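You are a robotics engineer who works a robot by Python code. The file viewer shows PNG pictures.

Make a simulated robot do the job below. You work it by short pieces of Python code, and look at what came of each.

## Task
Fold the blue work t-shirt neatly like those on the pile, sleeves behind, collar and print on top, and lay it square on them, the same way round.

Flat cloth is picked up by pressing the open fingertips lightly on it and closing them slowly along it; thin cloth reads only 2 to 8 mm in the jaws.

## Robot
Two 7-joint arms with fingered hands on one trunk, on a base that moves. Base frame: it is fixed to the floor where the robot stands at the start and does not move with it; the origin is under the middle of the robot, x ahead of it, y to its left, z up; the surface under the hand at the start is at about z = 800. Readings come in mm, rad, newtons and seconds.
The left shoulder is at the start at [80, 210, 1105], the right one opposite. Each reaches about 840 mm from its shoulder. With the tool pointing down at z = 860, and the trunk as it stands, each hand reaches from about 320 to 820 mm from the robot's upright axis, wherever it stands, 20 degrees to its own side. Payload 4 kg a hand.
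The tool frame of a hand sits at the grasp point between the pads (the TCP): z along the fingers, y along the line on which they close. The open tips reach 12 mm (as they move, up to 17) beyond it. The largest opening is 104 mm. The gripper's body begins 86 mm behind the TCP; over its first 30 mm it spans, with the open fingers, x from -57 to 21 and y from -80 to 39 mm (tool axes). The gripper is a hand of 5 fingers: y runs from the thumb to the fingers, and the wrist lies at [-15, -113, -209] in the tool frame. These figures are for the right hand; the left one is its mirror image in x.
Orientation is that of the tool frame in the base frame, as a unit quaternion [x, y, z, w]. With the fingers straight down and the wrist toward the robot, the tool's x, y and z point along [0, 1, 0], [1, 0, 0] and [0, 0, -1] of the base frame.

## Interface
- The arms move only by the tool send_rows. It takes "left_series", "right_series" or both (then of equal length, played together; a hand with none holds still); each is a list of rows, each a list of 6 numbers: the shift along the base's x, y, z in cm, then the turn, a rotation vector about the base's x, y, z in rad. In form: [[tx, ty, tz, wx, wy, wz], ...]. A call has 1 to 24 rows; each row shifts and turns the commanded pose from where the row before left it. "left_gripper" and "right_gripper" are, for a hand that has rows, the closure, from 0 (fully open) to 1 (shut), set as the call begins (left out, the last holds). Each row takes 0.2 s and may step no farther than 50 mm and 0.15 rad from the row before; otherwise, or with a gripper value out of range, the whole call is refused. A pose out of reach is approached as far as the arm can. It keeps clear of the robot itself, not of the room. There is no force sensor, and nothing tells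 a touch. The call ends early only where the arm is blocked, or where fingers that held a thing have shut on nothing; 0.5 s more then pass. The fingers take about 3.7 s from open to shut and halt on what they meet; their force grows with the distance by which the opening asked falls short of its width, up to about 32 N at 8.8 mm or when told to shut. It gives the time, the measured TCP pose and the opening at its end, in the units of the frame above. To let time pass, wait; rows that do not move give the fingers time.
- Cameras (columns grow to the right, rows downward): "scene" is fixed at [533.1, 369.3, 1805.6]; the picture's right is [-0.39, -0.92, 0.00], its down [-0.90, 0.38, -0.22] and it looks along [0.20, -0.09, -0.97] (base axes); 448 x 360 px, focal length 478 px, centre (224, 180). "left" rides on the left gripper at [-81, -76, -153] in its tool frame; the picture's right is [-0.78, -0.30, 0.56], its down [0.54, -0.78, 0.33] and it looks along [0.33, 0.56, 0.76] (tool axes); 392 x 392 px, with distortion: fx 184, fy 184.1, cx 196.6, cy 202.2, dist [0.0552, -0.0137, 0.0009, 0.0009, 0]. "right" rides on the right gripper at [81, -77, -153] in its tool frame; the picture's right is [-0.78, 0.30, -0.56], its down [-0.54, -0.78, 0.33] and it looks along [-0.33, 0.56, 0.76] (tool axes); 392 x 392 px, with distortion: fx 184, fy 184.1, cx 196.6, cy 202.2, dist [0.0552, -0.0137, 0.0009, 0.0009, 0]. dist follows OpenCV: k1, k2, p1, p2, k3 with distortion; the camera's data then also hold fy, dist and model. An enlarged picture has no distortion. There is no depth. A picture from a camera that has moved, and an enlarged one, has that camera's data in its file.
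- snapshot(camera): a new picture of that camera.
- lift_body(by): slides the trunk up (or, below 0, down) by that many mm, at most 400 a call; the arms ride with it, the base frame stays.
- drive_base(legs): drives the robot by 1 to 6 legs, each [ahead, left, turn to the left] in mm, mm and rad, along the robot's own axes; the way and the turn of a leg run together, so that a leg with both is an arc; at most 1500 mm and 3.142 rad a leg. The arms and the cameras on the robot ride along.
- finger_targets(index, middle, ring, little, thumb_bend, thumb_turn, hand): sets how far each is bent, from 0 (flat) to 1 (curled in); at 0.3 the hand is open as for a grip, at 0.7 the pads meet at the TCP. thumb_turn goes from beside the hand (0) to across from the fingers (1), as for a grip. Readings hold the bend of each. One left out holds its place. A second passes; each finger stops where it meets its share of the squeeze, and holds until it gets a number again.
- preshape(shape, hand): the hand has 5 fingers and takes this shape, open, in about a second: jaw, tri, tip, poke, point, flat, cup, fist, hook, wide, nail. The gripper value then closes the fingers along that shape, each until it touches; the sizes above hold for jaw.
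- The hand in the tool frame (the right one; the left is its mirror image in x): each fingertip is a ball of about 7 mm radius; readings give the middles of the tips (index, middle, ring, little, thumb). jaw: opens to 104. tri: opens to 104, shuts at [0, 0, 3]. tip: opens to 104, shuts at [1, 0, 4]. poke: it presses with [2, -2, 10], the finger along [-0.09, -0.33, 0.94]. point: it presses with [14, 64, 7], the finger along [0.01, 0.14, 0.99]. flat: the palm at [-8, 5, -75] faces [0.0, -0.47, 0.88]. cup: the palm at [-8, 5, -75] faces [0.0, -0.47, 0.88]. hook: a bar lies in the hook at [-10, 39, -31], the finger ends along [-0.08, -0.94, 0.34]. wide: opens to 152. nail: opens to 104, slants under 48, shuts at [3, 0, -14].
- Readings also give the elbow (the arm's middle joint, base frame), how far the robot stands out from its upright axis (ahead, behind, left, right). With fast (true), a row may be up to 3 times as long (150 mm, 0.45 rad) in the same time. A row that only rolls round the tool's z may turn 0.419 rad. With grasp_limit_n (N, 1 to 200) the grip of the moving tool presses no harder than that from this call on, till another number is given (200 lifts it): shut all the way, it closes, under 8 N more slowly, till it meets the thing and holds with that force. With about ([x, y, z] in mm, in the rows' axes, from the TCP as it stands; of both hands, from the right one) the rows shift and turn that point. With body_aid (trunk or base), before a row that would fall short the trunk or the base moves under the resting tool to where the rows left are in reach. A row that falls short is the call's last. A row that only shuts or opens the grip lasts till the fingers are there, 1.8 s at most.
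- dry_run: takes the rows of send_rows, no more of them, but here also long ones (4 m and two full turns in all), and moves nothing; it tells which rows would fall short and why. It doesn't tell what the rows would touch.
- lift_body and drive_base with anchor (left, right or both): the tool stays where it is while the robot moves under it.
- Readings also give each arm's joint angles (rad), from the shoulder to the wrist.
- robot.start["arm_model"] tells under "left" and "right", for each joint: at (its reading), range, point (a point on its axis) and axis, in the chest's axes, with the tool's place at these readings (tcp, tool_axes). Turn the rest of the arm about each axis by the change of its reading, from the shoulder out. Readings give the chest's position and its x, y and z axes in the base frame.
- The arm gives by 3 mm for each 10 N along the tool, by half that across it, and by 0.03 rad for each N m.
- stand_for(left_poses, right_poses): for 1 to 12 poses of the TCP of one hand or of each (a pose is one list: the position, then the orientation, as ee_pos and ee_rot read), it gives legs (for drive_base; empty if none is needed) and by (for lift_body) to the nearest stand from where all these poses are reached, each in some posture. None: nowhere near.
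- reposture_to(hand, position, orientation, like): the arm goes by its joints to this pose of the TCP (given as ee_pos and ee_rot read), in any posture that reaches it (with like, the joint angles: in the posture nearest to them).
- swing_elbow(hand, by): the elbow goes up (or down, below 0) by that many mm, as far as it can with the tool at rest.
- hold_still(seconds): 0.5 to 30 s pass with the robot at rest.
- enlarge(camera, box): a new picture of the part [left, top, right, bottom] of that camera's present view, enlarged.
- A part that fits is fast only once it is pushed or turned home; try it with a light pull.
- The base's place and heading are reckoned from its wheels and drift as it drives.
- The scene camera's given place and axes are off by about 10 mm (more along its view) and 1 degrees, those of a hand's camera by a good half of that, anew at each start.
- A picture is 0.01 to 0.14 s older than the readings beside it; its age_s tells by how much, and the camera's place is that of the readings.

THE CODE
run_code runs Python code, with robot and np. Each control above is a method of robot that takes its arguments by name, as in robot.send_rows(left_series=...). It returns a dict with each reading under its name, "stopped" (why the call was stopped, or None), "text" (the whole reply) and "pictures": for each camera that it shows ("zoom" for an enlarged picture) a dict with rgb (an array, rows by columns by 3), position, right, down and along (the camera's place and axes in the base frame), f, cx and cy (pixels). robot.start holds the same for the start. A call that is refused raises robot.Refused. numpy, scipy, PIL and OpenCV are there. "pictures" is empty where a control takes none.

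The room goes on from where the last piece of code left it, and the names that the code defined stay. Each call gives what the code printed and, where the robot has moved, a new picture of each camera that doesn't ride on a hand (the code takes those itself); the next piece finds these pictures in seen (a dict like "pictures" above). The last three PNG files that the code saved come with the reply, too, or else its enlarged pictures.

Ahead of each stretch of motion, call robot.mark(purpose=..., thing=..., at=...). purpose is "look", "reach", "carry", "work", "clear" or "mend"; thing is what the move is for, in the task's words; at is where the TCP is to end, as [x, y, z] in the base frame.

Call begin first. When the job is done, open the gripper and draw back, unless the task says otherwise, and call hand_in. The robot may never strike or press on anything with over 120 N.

Request:
begin()

```text
The code runs in /workdir/runs/start0.
clock: 0.0
left_ee_pos: [264.3, 406.9, 1015.8]
left_ee_rot: [0.706, 0.708, -0.001, 0.001]
left_width: 103.6
left_shape: jaw
left_bend: [0.3, 0.3, 0.3, 0.3, 0.3, 0.97]
left_fingertips: [[-6.0, 57.4, 3.3], [10.8, 59.2, 4.2], [28.0, 59.7, 0.7], [42.6, 57.2, -19.1], [-0.2, -58.9, 3.0]]
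left_joint angles: [-1.306, -1.159, 2.562, 2.143, 1.613, -1.967, 0.096]
left_elbow: [-1.0, 466.0, 969.0]
right_ee_pos: [563.6, 56.5, 1082.8]
right_ee_rot: [0.707, 0.707, -0.001, -0.001]
right_width: 103.6
right_shape: jaw
right_bend: [0.3, 0.3, 0.3, 0.3, 0.3, 0.97]
right_fingertips: [[6.6, 57.5, 3.3], [-11.6, 58.7, 4.4], [-28.4, 59.1, -0.4], [-42.7, 56.7, -19.4], [-0.1, -59.1, 1.8]]
right_joint angles: [-0.016, 1.812, -1.201, 1.143, 1.04, -1.717, 1.042]
right_elbow: [373.0, -224.0, 1169.0]
trunk travel left (down, up): [-480.0, 360.0]
robot x, y, heading: [0.0, 1.5, -0.001]
stands out: [640.0, 270.0, 530.0, 290.0]
chest position: [2.2, 1.5, 1104.5]
chest axes: [[1.0, 0.0, -0.002], [0.0, 1.0, -0.0014], [0.002, 0.0014, 1.0]]
at 0 s; pictures: scene
```

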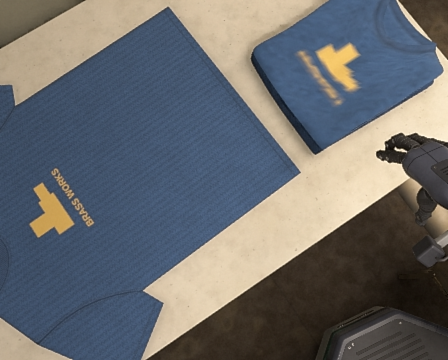

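```python
import numpy as np, json
from PIL import Image
print(robot.start.keys())
for k,v in robot.start.items():
    if k not in ('pictures','text'): print(k, v)
p=robot.start['pictures']['scene']
print({k:v for k,v in p.items() if k!='rgb'})
Image.fromarray(p['rgb']).resize((1344,1080),Image.LANCZOS).save('scene0.png')
for c in ('left','right'):
    r=robot.snapshot(camera=c)
    q=r['pictures'][c]
    print({k:v for k,v in q.items() if k!='rgb'})
    Image.fromarray(q['rgb']).resize((980,980),Image.LANCZOS).save(c+'0.png')
```

```text
dict_keys(['stopped', 'text', 'clock', 'left_ee_pos', 'left_ee_rot', 'left_width', 'left_shape', 'left_bend', 'left_fingertips', 'left_joint angles', 'left_elbow', 'right_ee_pos', 'right_ee_rot', 'right_width', 'right_shape', 'right_bend', 'right_fingertips', 'right_joint angles', 'right_elbow', 'trunk travel left (down, up)', 'robot x, y, heading', 'stands out', 'chest position', 'chest axes', 'pictures', 'arm_model'])
stopped None
clock 0.0
left_ee_pos [264.3, 406.9, 1015.8]
left_ee_rot [0.706, 0.708, -0.001, 0.001]
left_width 103.6
left_shape jaw
left_bend [0.3, 0.3, 0.3, 0.3, 0.3, 0.97]
left_fingertips [[-6.0, 57.4, 3.3], [10.8, 59.2, 4.2], [28.0, 59.7, 0.7], [42.6, 57.2, -19.1], [-0.2, -58.9, 3.0]]
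left_joint angles [-1.306, -1.159, 2.562, 2.143, 1.613, -1.967, 0.096]
left_elbow [-1.0, 466.0, 969.0]
right_ee_pos [563.6, 56.5, 1082.8]
right_ee_rot [0.707, 0.707, -0.001, -0.001]
right_width 103.6
right_shape jaw
right_bend [0.3, 0.3, 0.3, 0.3, 0.3, 0.97]
right_fingertips [[6.6, 57.5, 3.3], [-11.6, 58.7, 4.4], [-28.4, 59.1, -0.4], [-42.7, 56.7, -19.4], [-0.1, -59.1, 1.8]]
right_joint angles [-0.016, 1.812, -1.201, 1.143, 1.04, -1.717, 1.042]
right_elbow [373.0, -224.0, 1169.0]
trunk travel left (down, up) [-480.0, 360.0]
robot x, y, heading [0.0, 1.5, -0.001]
stands out [640.0, 270.0, 530.0, 290.0]
chest position [2.2, 1.5, 1104.5]
chest axes [[1.0, 0.0, -0.002], [0.0, 1.0, -0.0014], [0.002, 0.0014, 1.0]]
arm_model {'left': {'at': [-1.30568, -1.15925, 2.56302, 2.14326, 1.61321, -1.96751, 0.09564], 'range': [[-1.8675, 1.8675], [-1.15192, 2.16421], [-2.56563, 2.56563], [0.03491, 2.56563], [-2.86234, 2.86234], [-2.00713, 2.00713], [-3.00197, 3.00197]], 'point': [[77.6, 208.4, 70.5], [77.8, 208.5, 0.5], [56.2, 288.1, -35.4], [-2.8, 464.7, -134.6], [44.3, 436.3, -53.4], [145.9, 418.3, 122.5], [188.2, 418.5, 66.8]], 'axis': [[-0.002, -0.0014, 1.0], [-0.9651, -0.262, -0.0023], [0.2393, -0.8851, 0.3993], [0.8663, 0.0089, -0.4994], [-0.4982, 0.0882, -0.8626], [-0.073, -0.9955, -0.0596], [-0.6044, -0.0034, 0.7966]], 'slides': [False, False, False, False, False, False, False], 'tcp': [260.1, 404.0, -86.3], 'tool_axes': [[-0.0031, 1.0, 0.0019], [1.0, 0.0031, 0.0033], [0.0033, 0.0019, -1.0]]}, 'right': {'at': [-0.01641, 1.812, -1.20148, 1.14389, 1.04109, -1.71775, 1.04231], 'range': [[-1.8675, 1.8675], [-1.15192, 2.16421], [-2.56563, 2.56563], [0.03491, 2.56563], [-2.86234, 2.86234], [-2.00713, 2.00713], [-3.00197, 3.00197]], 'point': [[77.6, -211.6, 70.0], [77.8, -211.5, 0.0], [165.1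, -210.1, 21.6], [370.9, -225.5, 65.2], [382.1, -136.1, 104.0], [445.0, 38.0, 189.7], [487.3, 38.1, 133.9]], 'axis': [[0.002, 0.0014, -1.0], [0.0164, -0.9999, -0.0014], [0.9704, 0.0156, 0.2409], [-0.2187, -0.3658, 0.9046], [0.3088, 0.8535, 0.4198], [0.6882, -0.5051, 0.5207], [0.6042, 0.0018, -0.7968]], 'slides': [False, False, False, False, False, False, False], 'tcp': [559.1, 53.4, -19.2], 'tool_axes': [[-0.0002, 1.0, 0.0021], [1.0, 0.0002, 0.003], [0.003, 0.0021, -1.0]]}}
{'position': array([ 533.1,  369.3, 1805.6]), 'right': array([-0.3929, -0.9196,  0.    ]), 'down': array([-0.8965,  0.3831, -0.2227]), 'along': array([ 0.2048, -0.0875, -0.9749]), 'f': 478.1, 'cx': 224.0, 'cy': 180.0, 'age_s': 0.082}
{'position': array([ 188.3,  326.2, 1169.1]), 'right': array([-0.2927, -0.7784, -0.5554]), 'down': array([-0.7791,  0.5308, -0.3334]), 'along': array([ 0.5544,  0.3351, -0.7619]), 'f': 184.0, 'cx': 196.6, 'cy': 202.2, 'fy': 184.1, 'dist': array([ 0.0552, -0.0137,  0.0009,  0.0009,  0.    ]), 'model': 'radial', 'age_s': 0.051}
{'position': array([ 486.9,  138.5, 1236.8]), 'right': array([ 0.2974, -0.7748,  0.558 ]), 'down': array([-0.7762, -0.5365, -0.3312]), 'along': array([ 0.5559, -0.3346, -0.7609]), 'f': 184.0, 'cx': 196.6, 'cy': 202.2, 'fy': 184.1, 'dist': array([ 0.0552, -0.0137,  0.0009,  0.0009,  0.    ]), 'model': 'radial', 'age_s': 0.025}
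at 0 s; pictures: scene0.png, left0.png, right0.png
```

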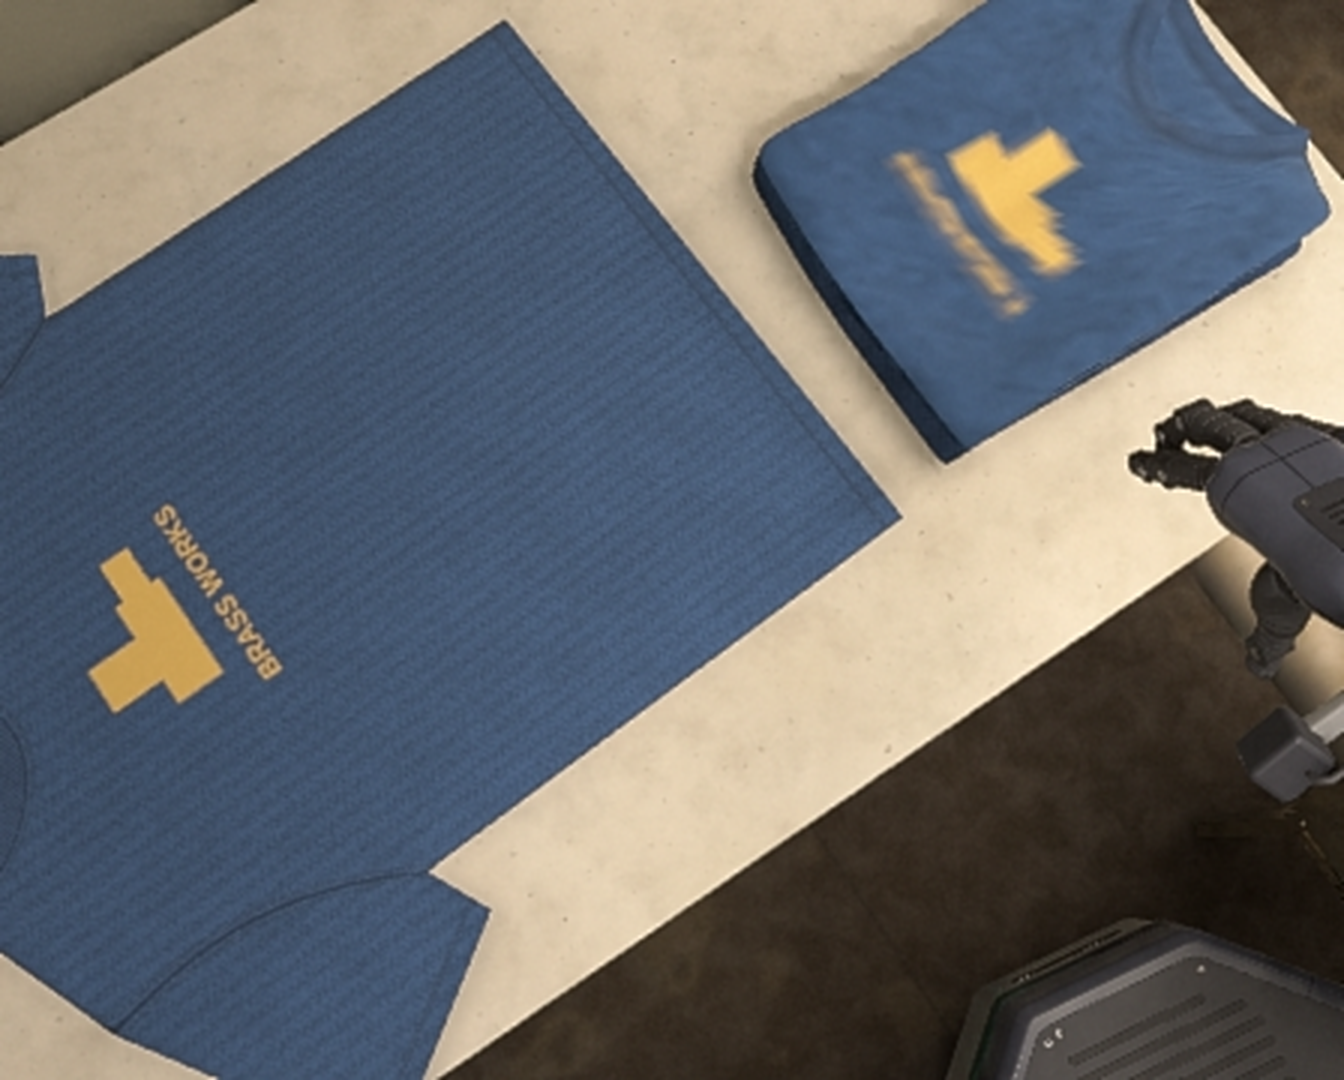

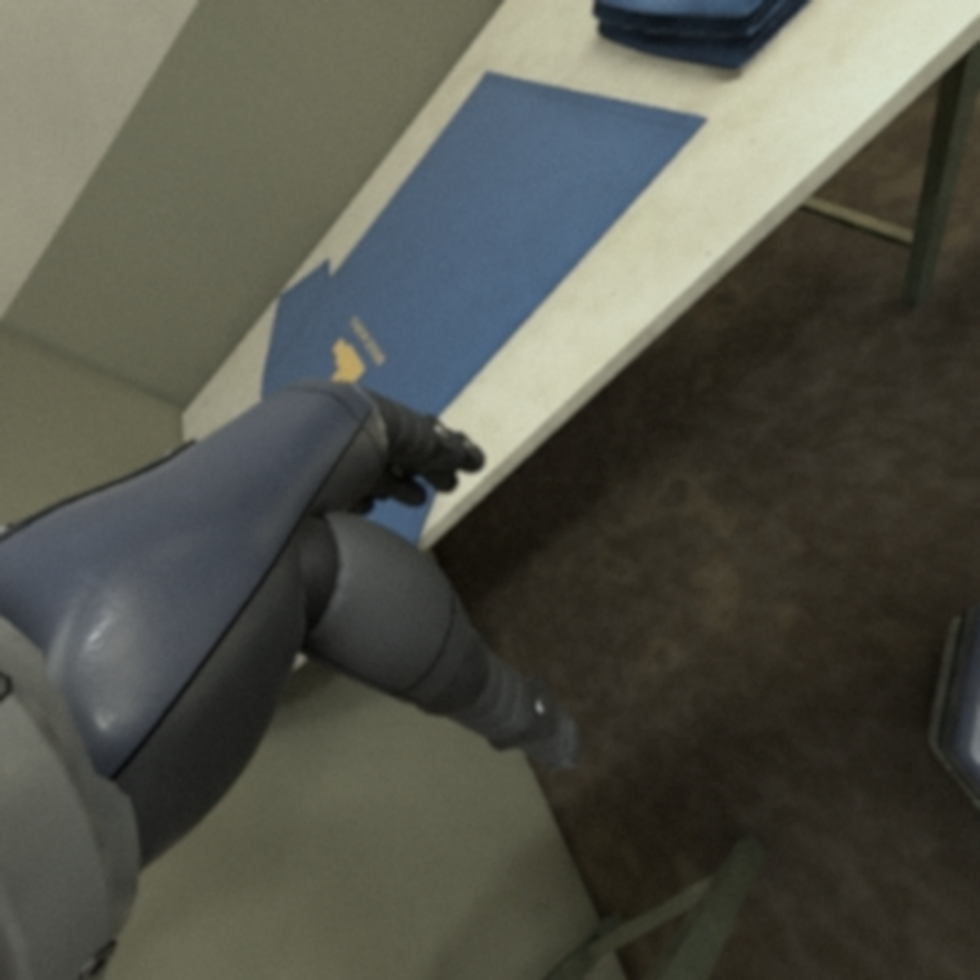

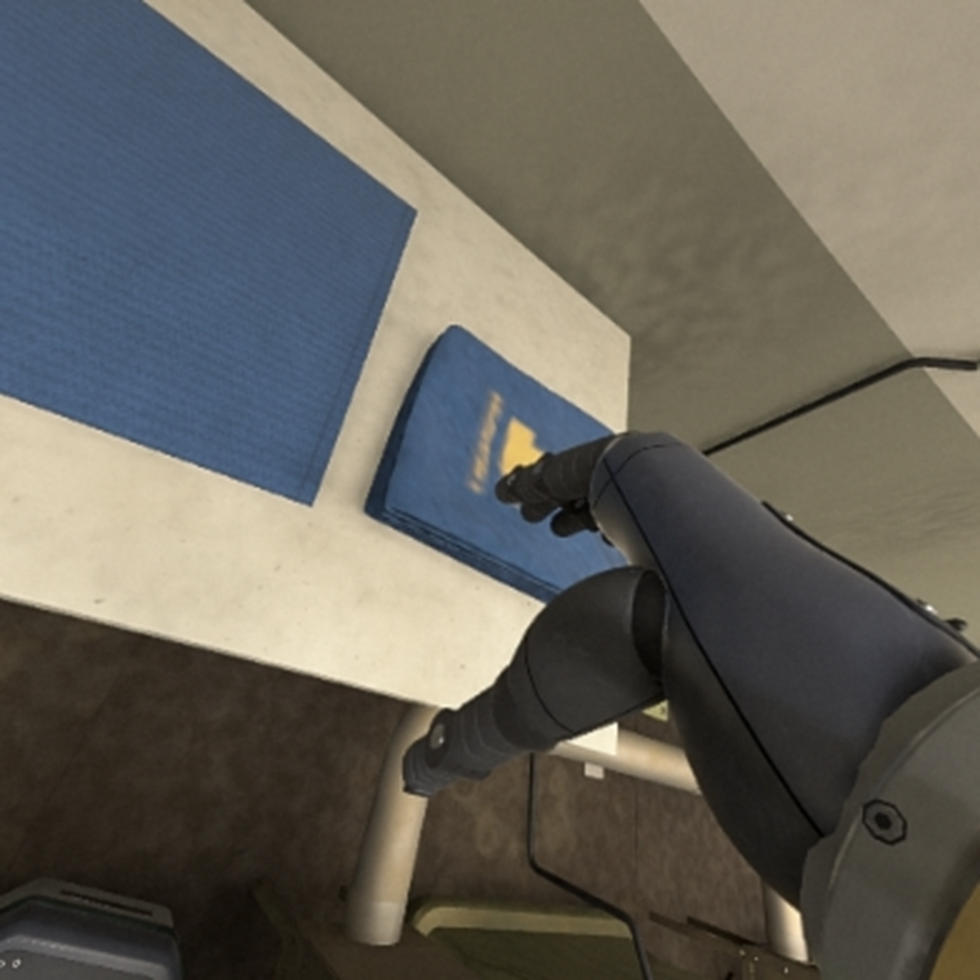

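```python
import cv2
from PIL import ImageDraw
def proj(c,P):
    P=np.asarray(P,float)
    d=P-c['position']
    x=d@c['right'];y=d@c['down'];z=d@c['along']
    z=np.where(z<1e-3,1e-3,z)
    x=x/z;y=y/z
    if 'dist' in c and c['dist'] is not None:
        k1,k2,p1,p2,k3=c['dist']
        r2=x*x+y*y
        bad=r2>3.0
        f=1+k1*r2+k2*r2*r2+k3*r2**3
        xd=x*f+2*p1*x*y+p2*(r2+2*x*x)
        yd=y*f+p1*(r2+2*y*y)+2*p2*x*y
        x=np.where(bad,1e3,xd);y=np.where(bad,1e3,yd)
    return np.stack([c['cx']+c['f']*x,c['cy']+c.get('fy',c['f'])*y],-1)
def ray(c,u,v):
    x=(u-c['cx'])/c['f'];y=(v-c['cy'])/c.get('fy',c['f'])
    if 'dist' in c and c['dist'] is not None:
        K=np.eye(3)
        x,y=cv2.undistortPointsIter(np.array([[[x,y]]],float),K,np.array(c['dist'],float),None,None,(cv2.TERM_CRITERIA_COUNT,50,0))[0,0]
    d=x*c['right']+y*c['down']+c['along']
    return d/np.linalg.norm(d)
def unproj(c,u,v,z=800):
    d=ray(c,u,v);return c['position']+d*(z-c['position'][2])/d[2]
def ortho(c,name,z=800,xr=(300,1400),yr=(-300,1200),s=0.9,grid=100):
    # picture up = +x, right = -y
    W=int((yr[1]-yr[0])*s);H=int((xr[1]-xr[0])*s)
    uu,vv=np.meshgrid(np.arange(W),np.arange(H))
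    P=np.stack([xr[1]-vv/s,yr[1]-uu/s,np.full(uu.shape,z)],-1)
    m=proj(c,P).astype(np.float32)
    im=cv2.remap(np.ascontiguousarray(c['rgb']),m[...,0]-0.5,m[...,1]-0.5,cv2.INTER_CUBIC)
    I=Image.fromarray(im);D=ImageDraw.Draw(I,'RGBA')
    if grid:
        for x in range(int(np.ceil(xr[0]/grid))*grid,xr[1]+1,grid):
            v=(xr[1]-x)*s;D.line([(0,v),(W,v)],fill=(255,0,0,70));D.text((2,v+1),str(x),fill=(255,60,60,255))
        for y in range(int(np.ceil(yr[0]/grid))*grid,yr[1]+1,grid):
            u=(yr[1]-y)*s;D.line([(u,0),(u,H)],fill=(255,0,0,70));D.text((u+2,2),str(y),fill=(255,60,60,255))
    if name: I.save(name)
    return I
S0=robot.start['pictures']['scene']
L0=robot.snapshot(camera='left')['pictures']['left']
R0=robot.snapshot(camera='right')['pictures']['right']
ortho(S0,'o_s.png');ortho(L0,'o_l.png');ortho(R0,'o_r.png')
```

```text
at 0 s; pictures: o_s.png, o_l.png, o_r.png
```

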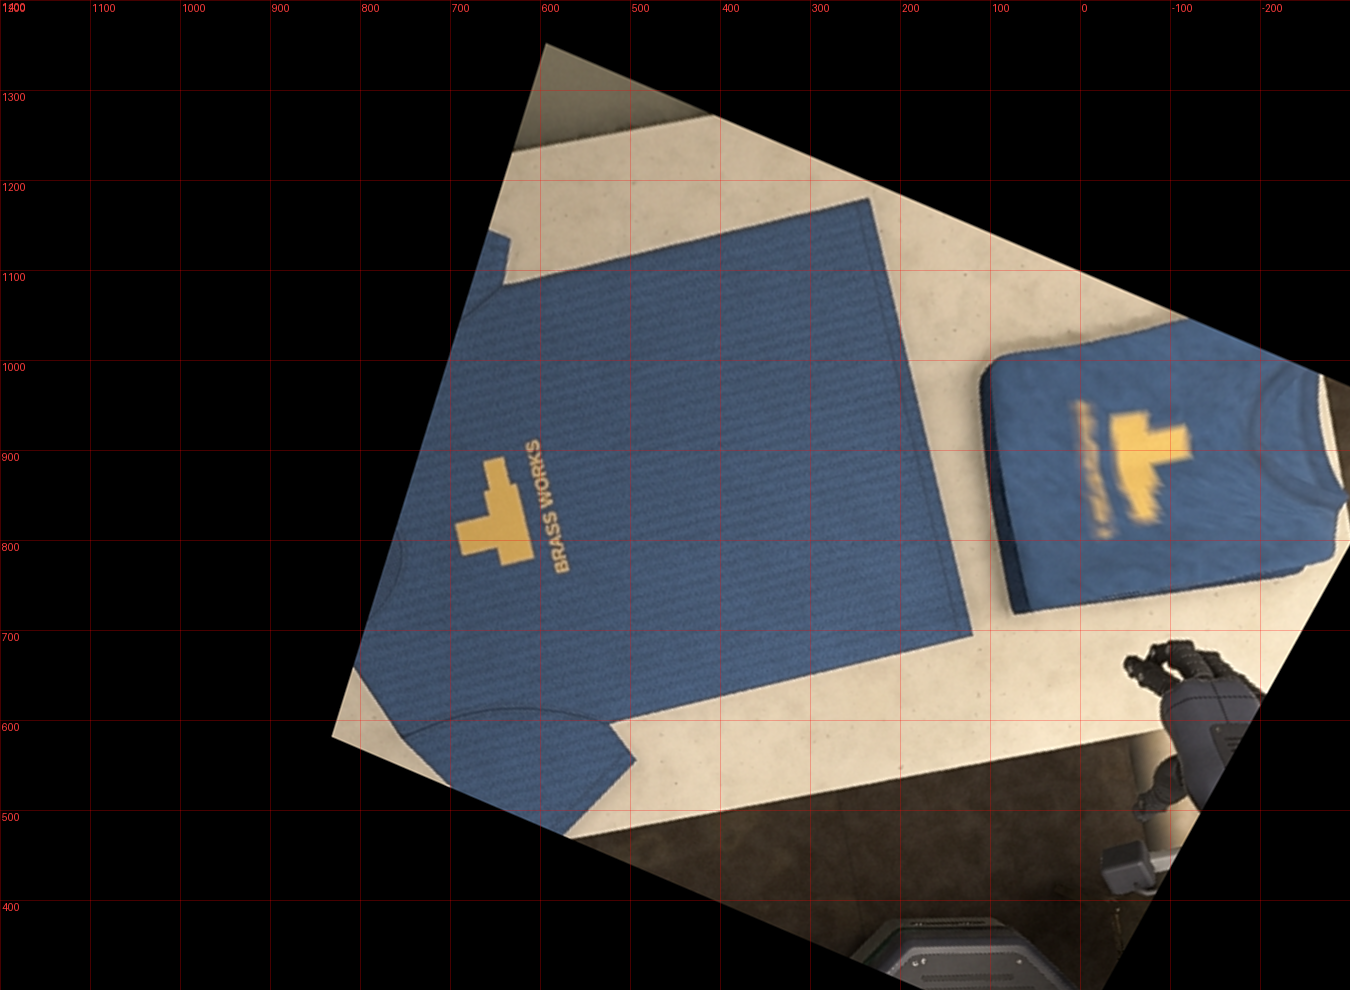

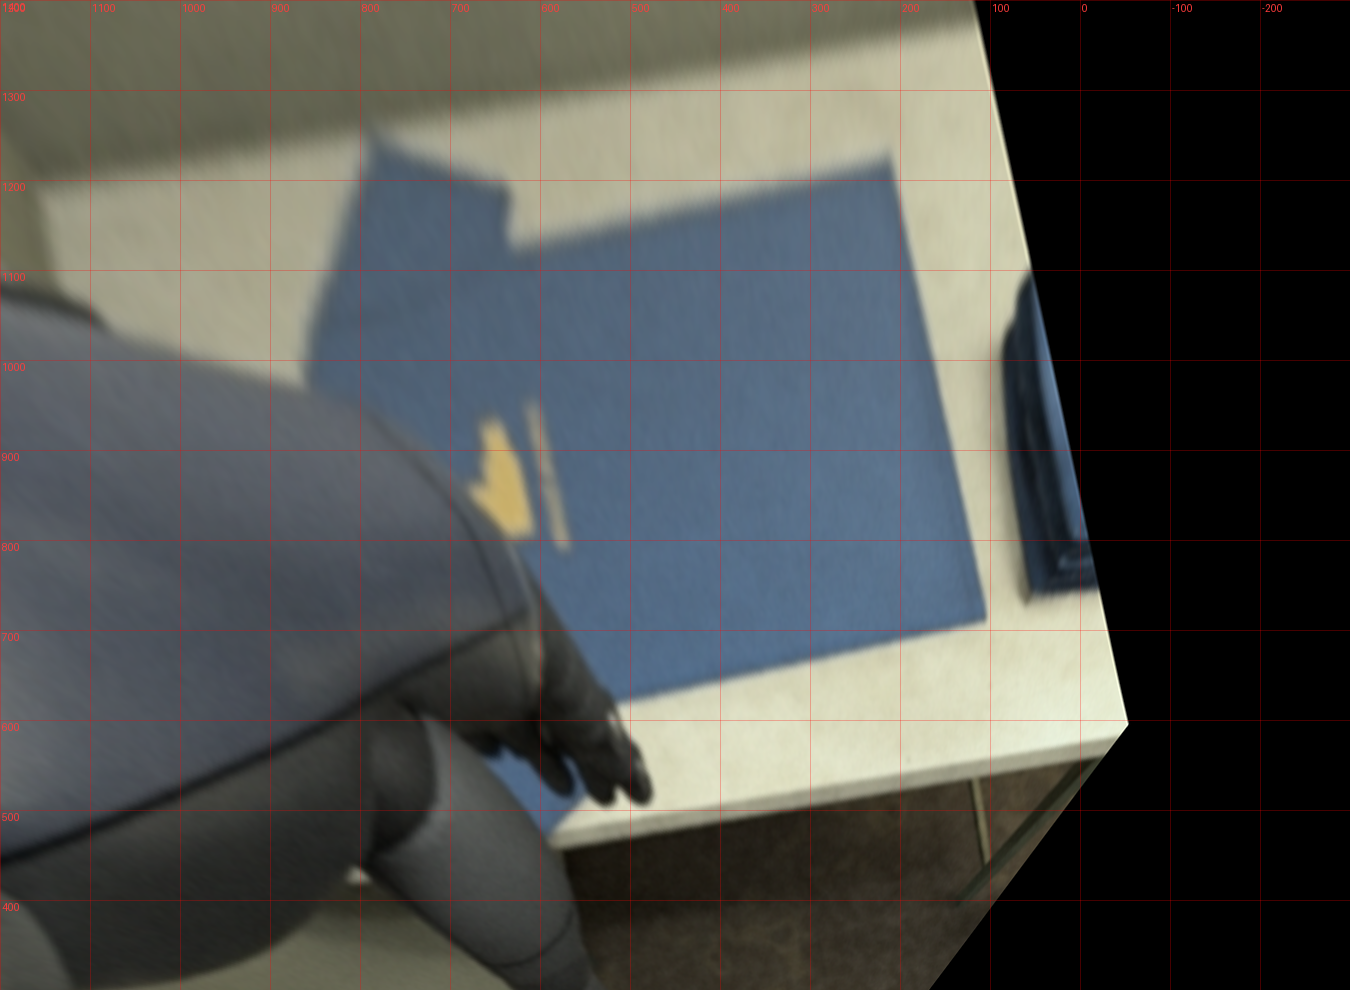

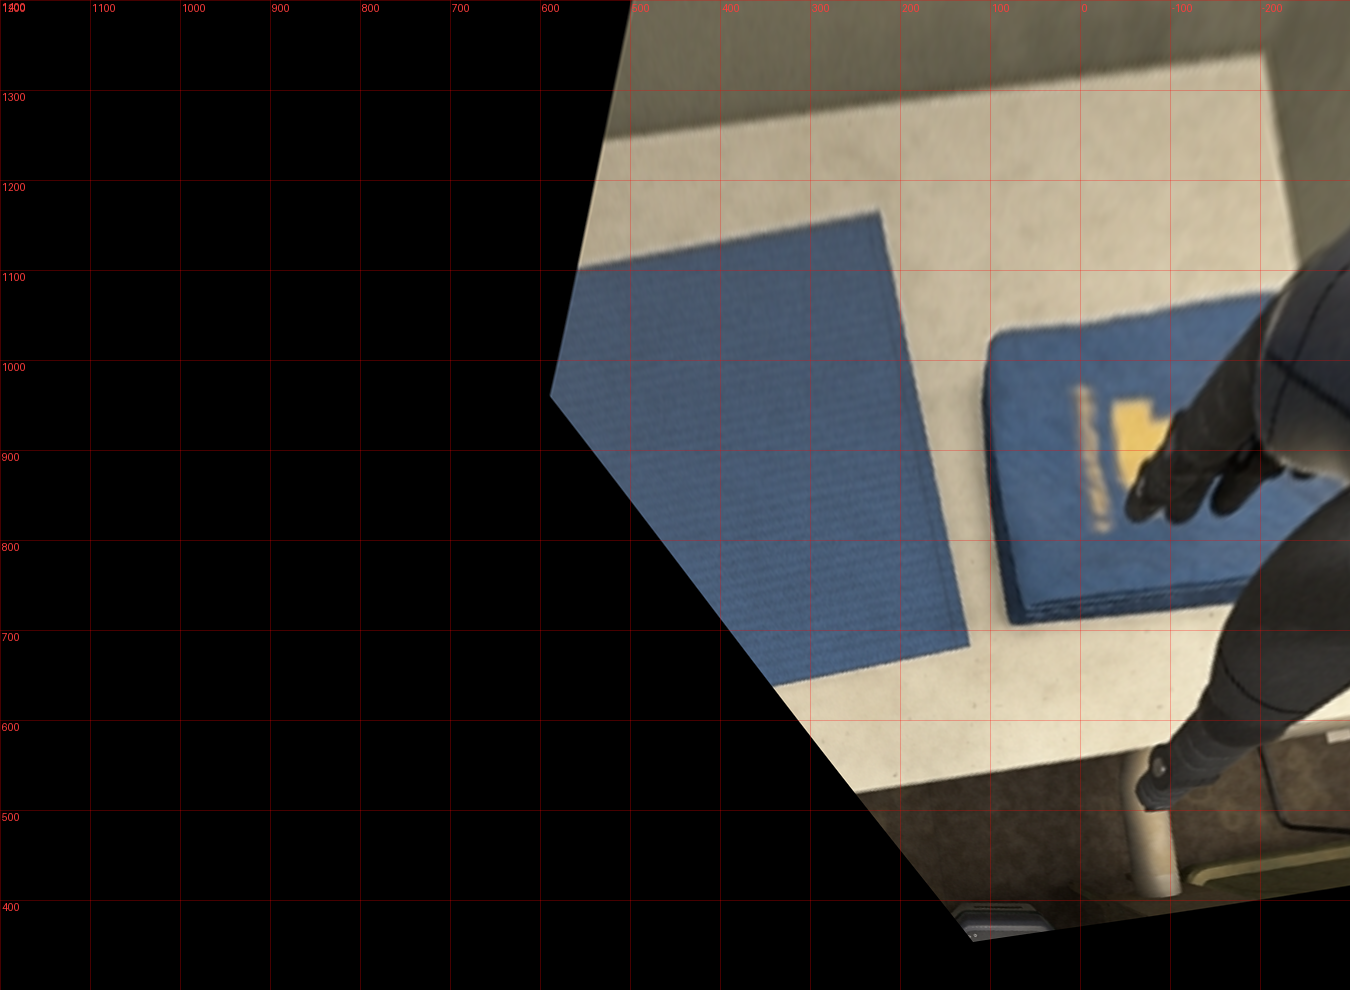

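```python
def zoom(cam,box,name=None,size=None):
    r=robot.enlarge(camera=cam,box=list(box));z=r['pictures']['zoom']
    if name:
        I=Image.fromarray(z['rgb'])
        if size: I=I.resize((size,int(size*I.height/I.width)),Image.LANCZOS)
        I.save(name)
    return z
Zp=zoom('scene',[240,0,448,170],'z1.png',1200);print(Zp['rgb'].shape,{k:v for k,v in Zp.items() if k!='rgb'})
Zc=zoom('scene',[0,200,180,360],'z2.png',1200)
Zl=zoom('left',[225,0,335,60],'z3.png',1200)
```

```text
(360, 448, 3) {'position': array([ 533.1,  369.3, 1805.6]), 'right': array([-0.3929, -0.9196,  0.    ]), 'down': array([-0.8965,  0.3831, -0.2227]), 'along': array([ 0.2048, -0.0875, -0.9749]), 'f': 1012.5, 'cx': -26.4, 'cy': 381.2, 'age_s': 0.082}
at 0 s; pictures: z1.png, z2.png, z3.png
```

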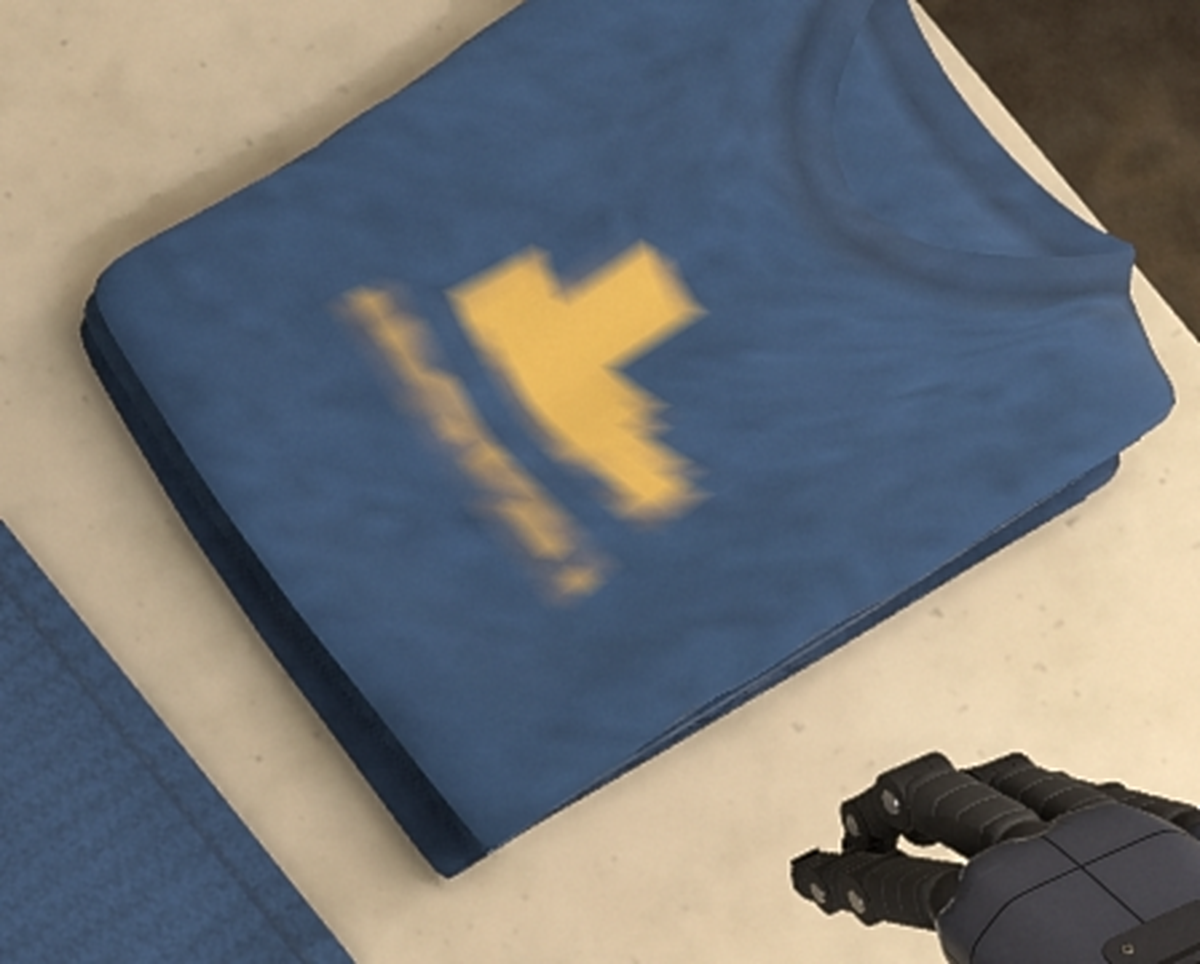

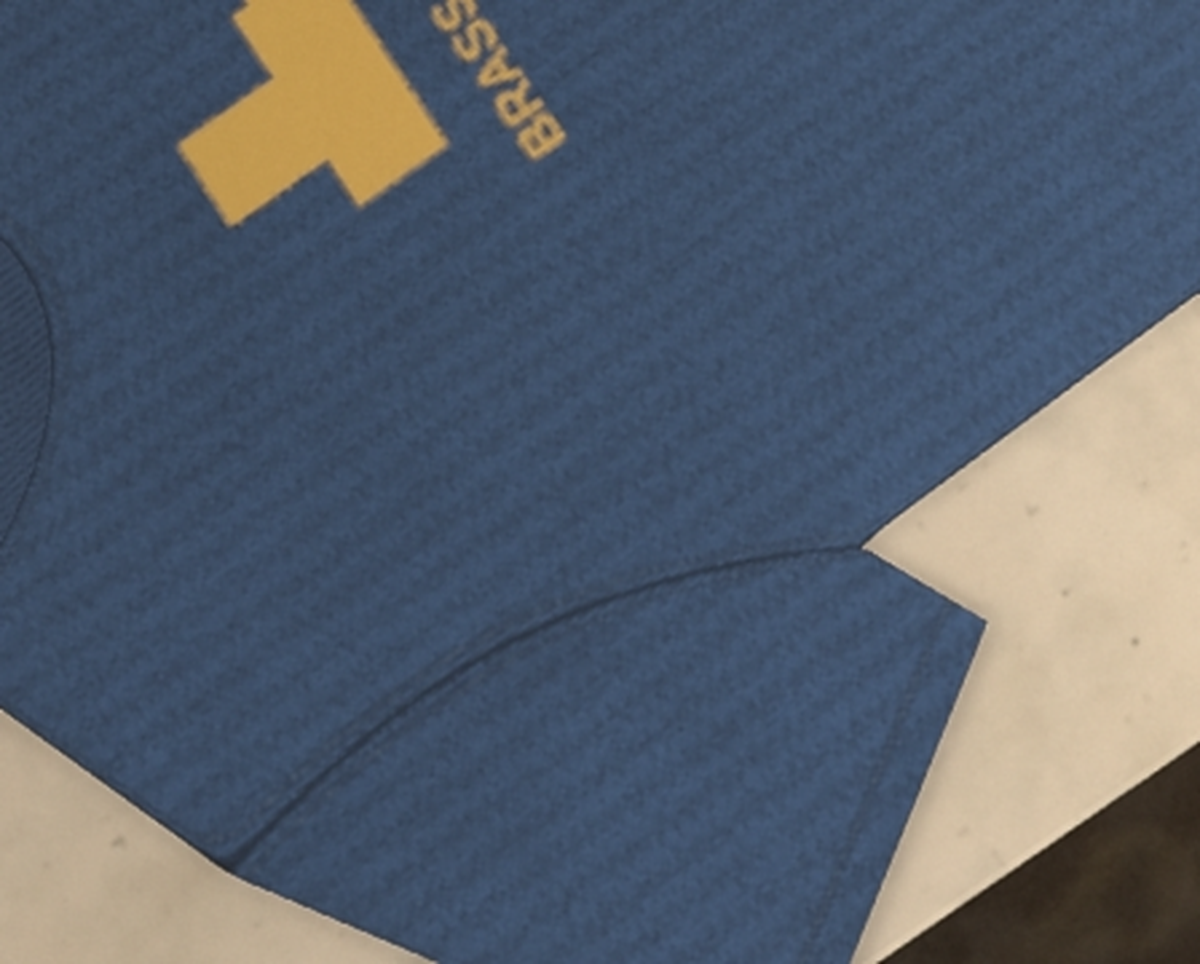

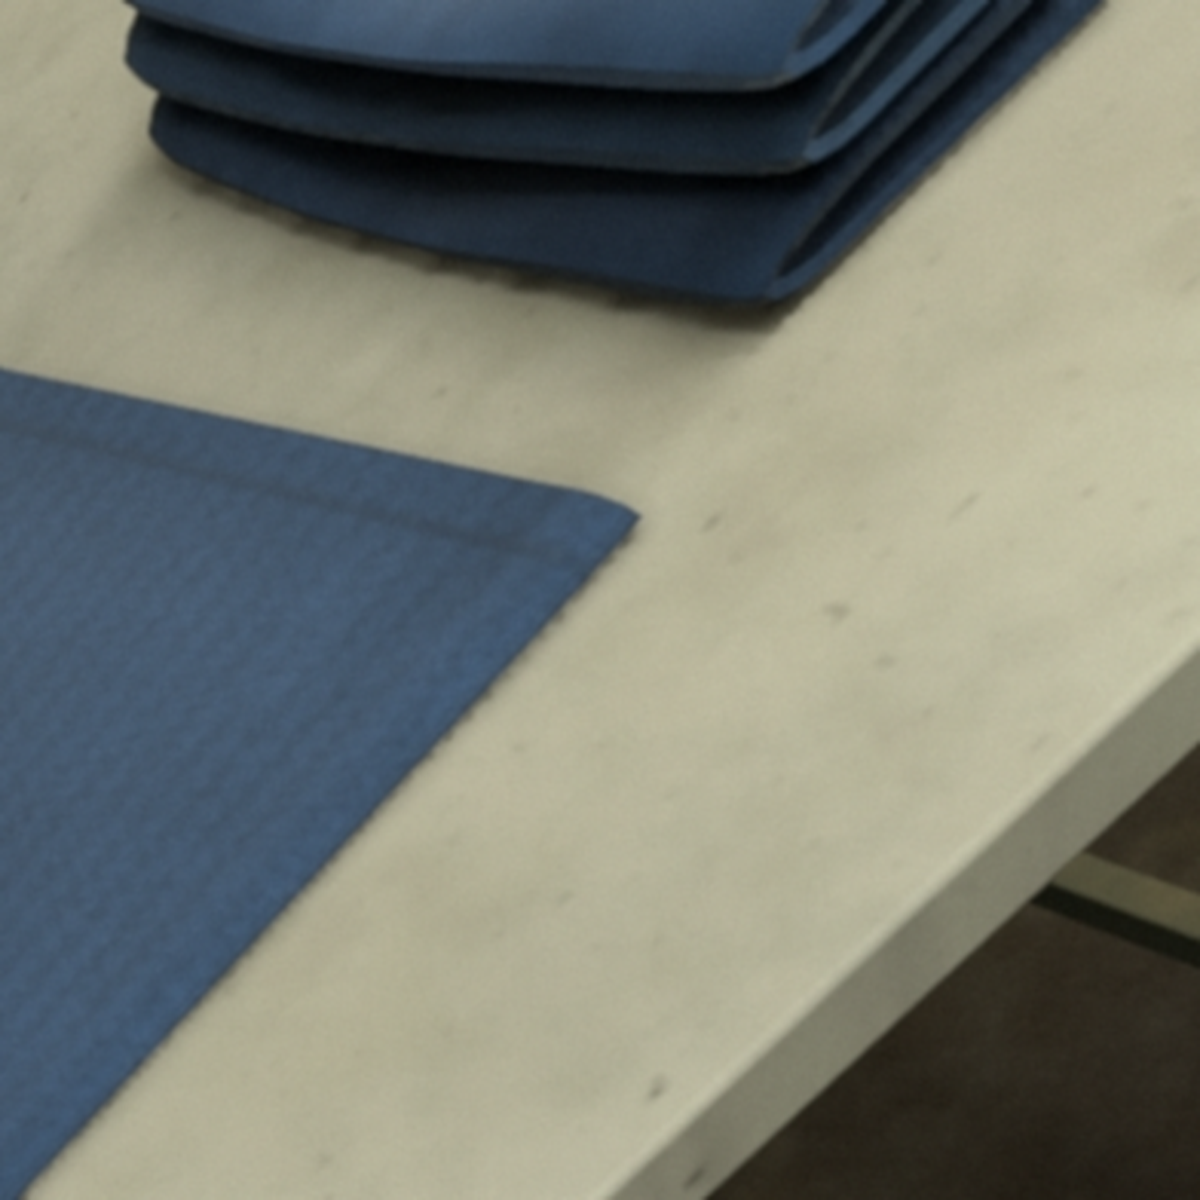

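```python
Z1=zoom('right',[100,165,165,230],'z1.png',1000)
Z2=zoom('right',[135,55,200,120],'z2.png',1000)
Z3=zoom('left',[85,90,165,170],'z3.png',1000)
```

```text
at 0 s; pictures: z1.png, z2.png, z3.png
```

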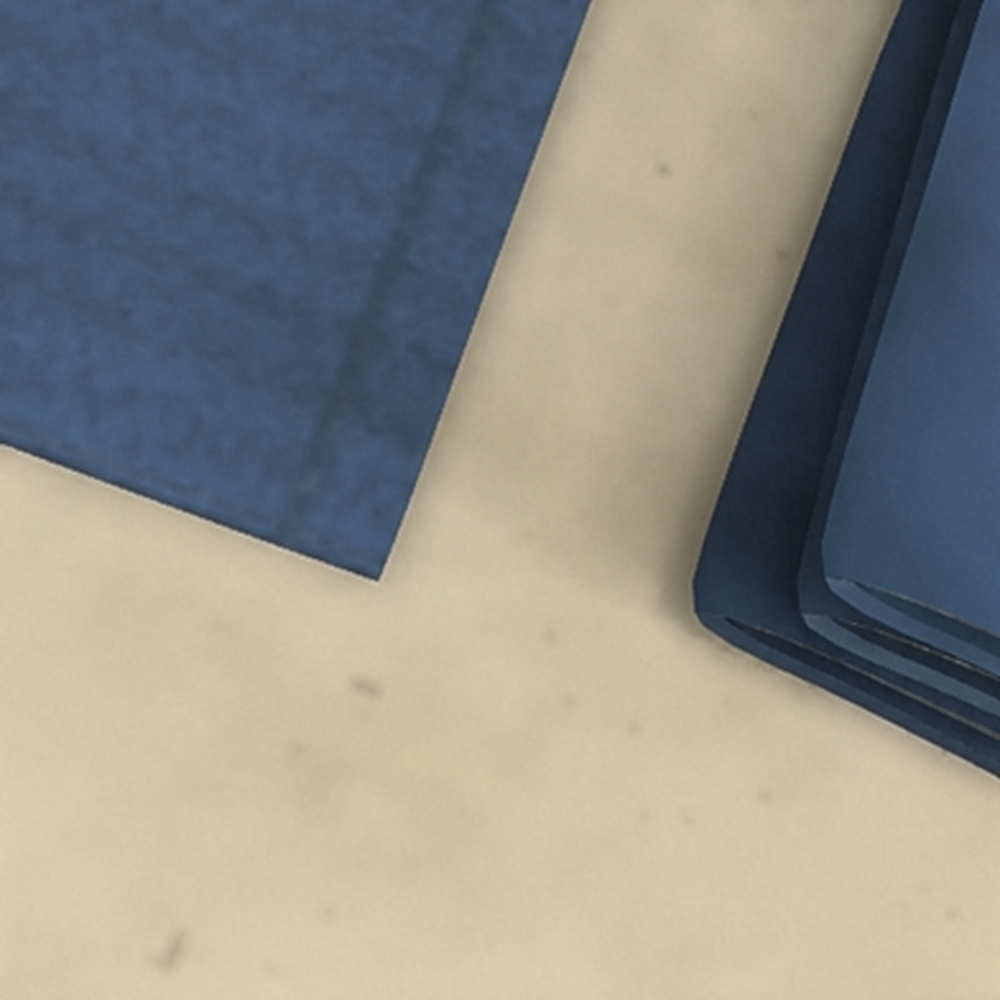

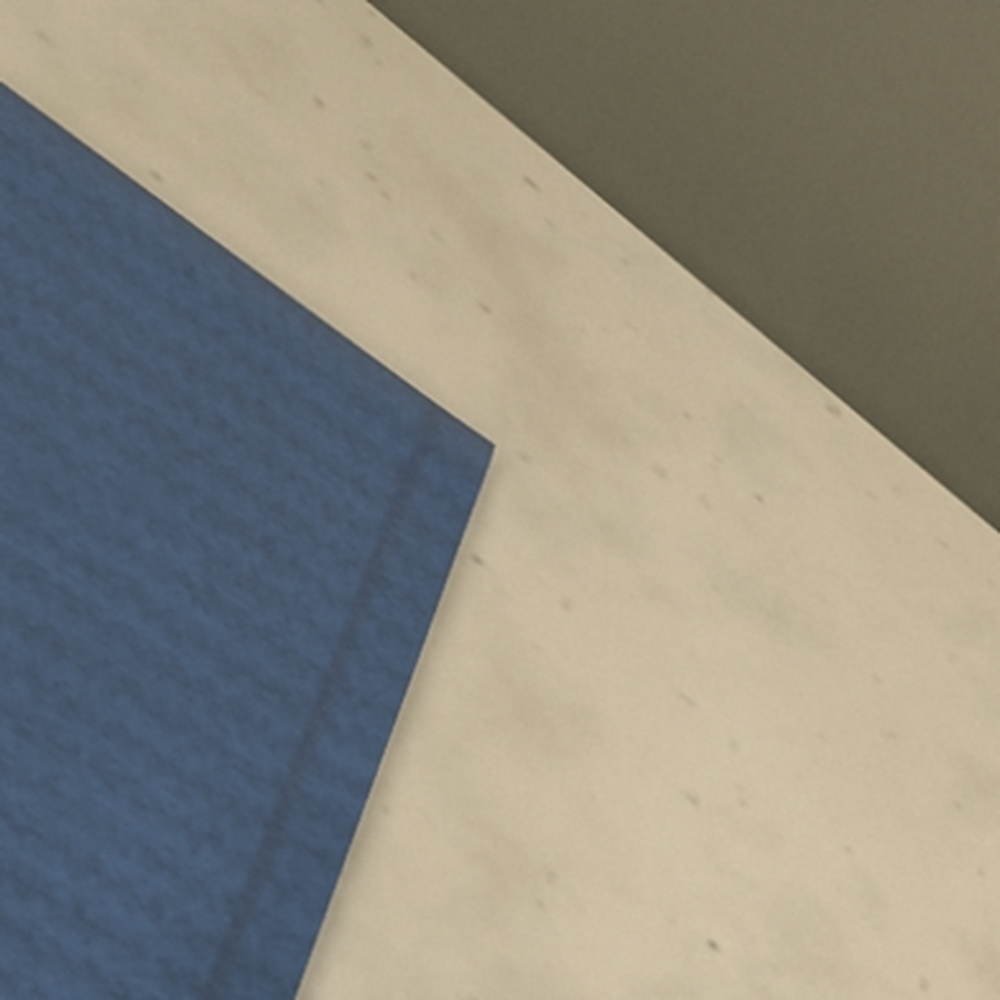

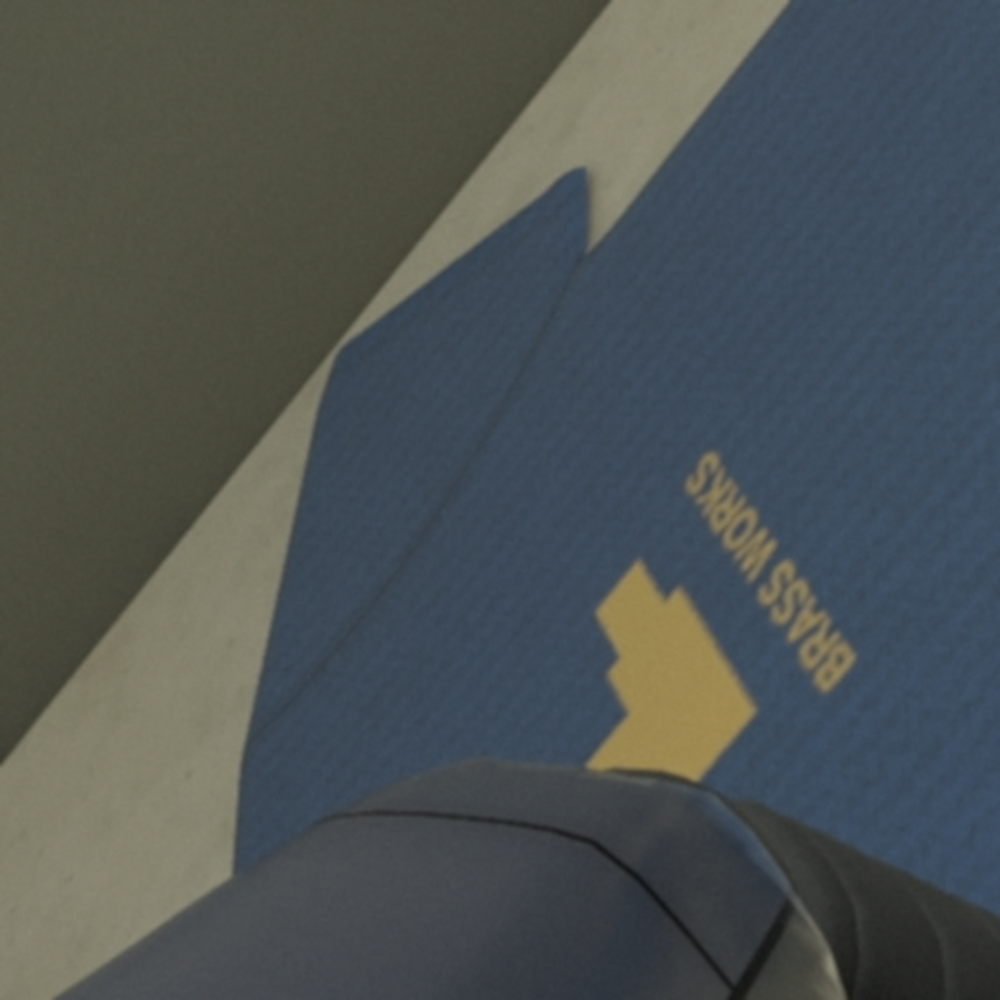

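```python
ortho(L0,'o_l.png',z=0,xr=(-1000,3000),yr=(-1500,3000),s=0.28,grid=500)
ortho(R0,'o_r.png',z=0,xr=(-1000,3000),yr=(-3000,1500),s=0.28,grid=500)
Z=zoom('right',[130,260,330,392],'z1.png',1100)
```

```text
at 0 s; pictures: o_l.png, o_r.png, z1.png
```

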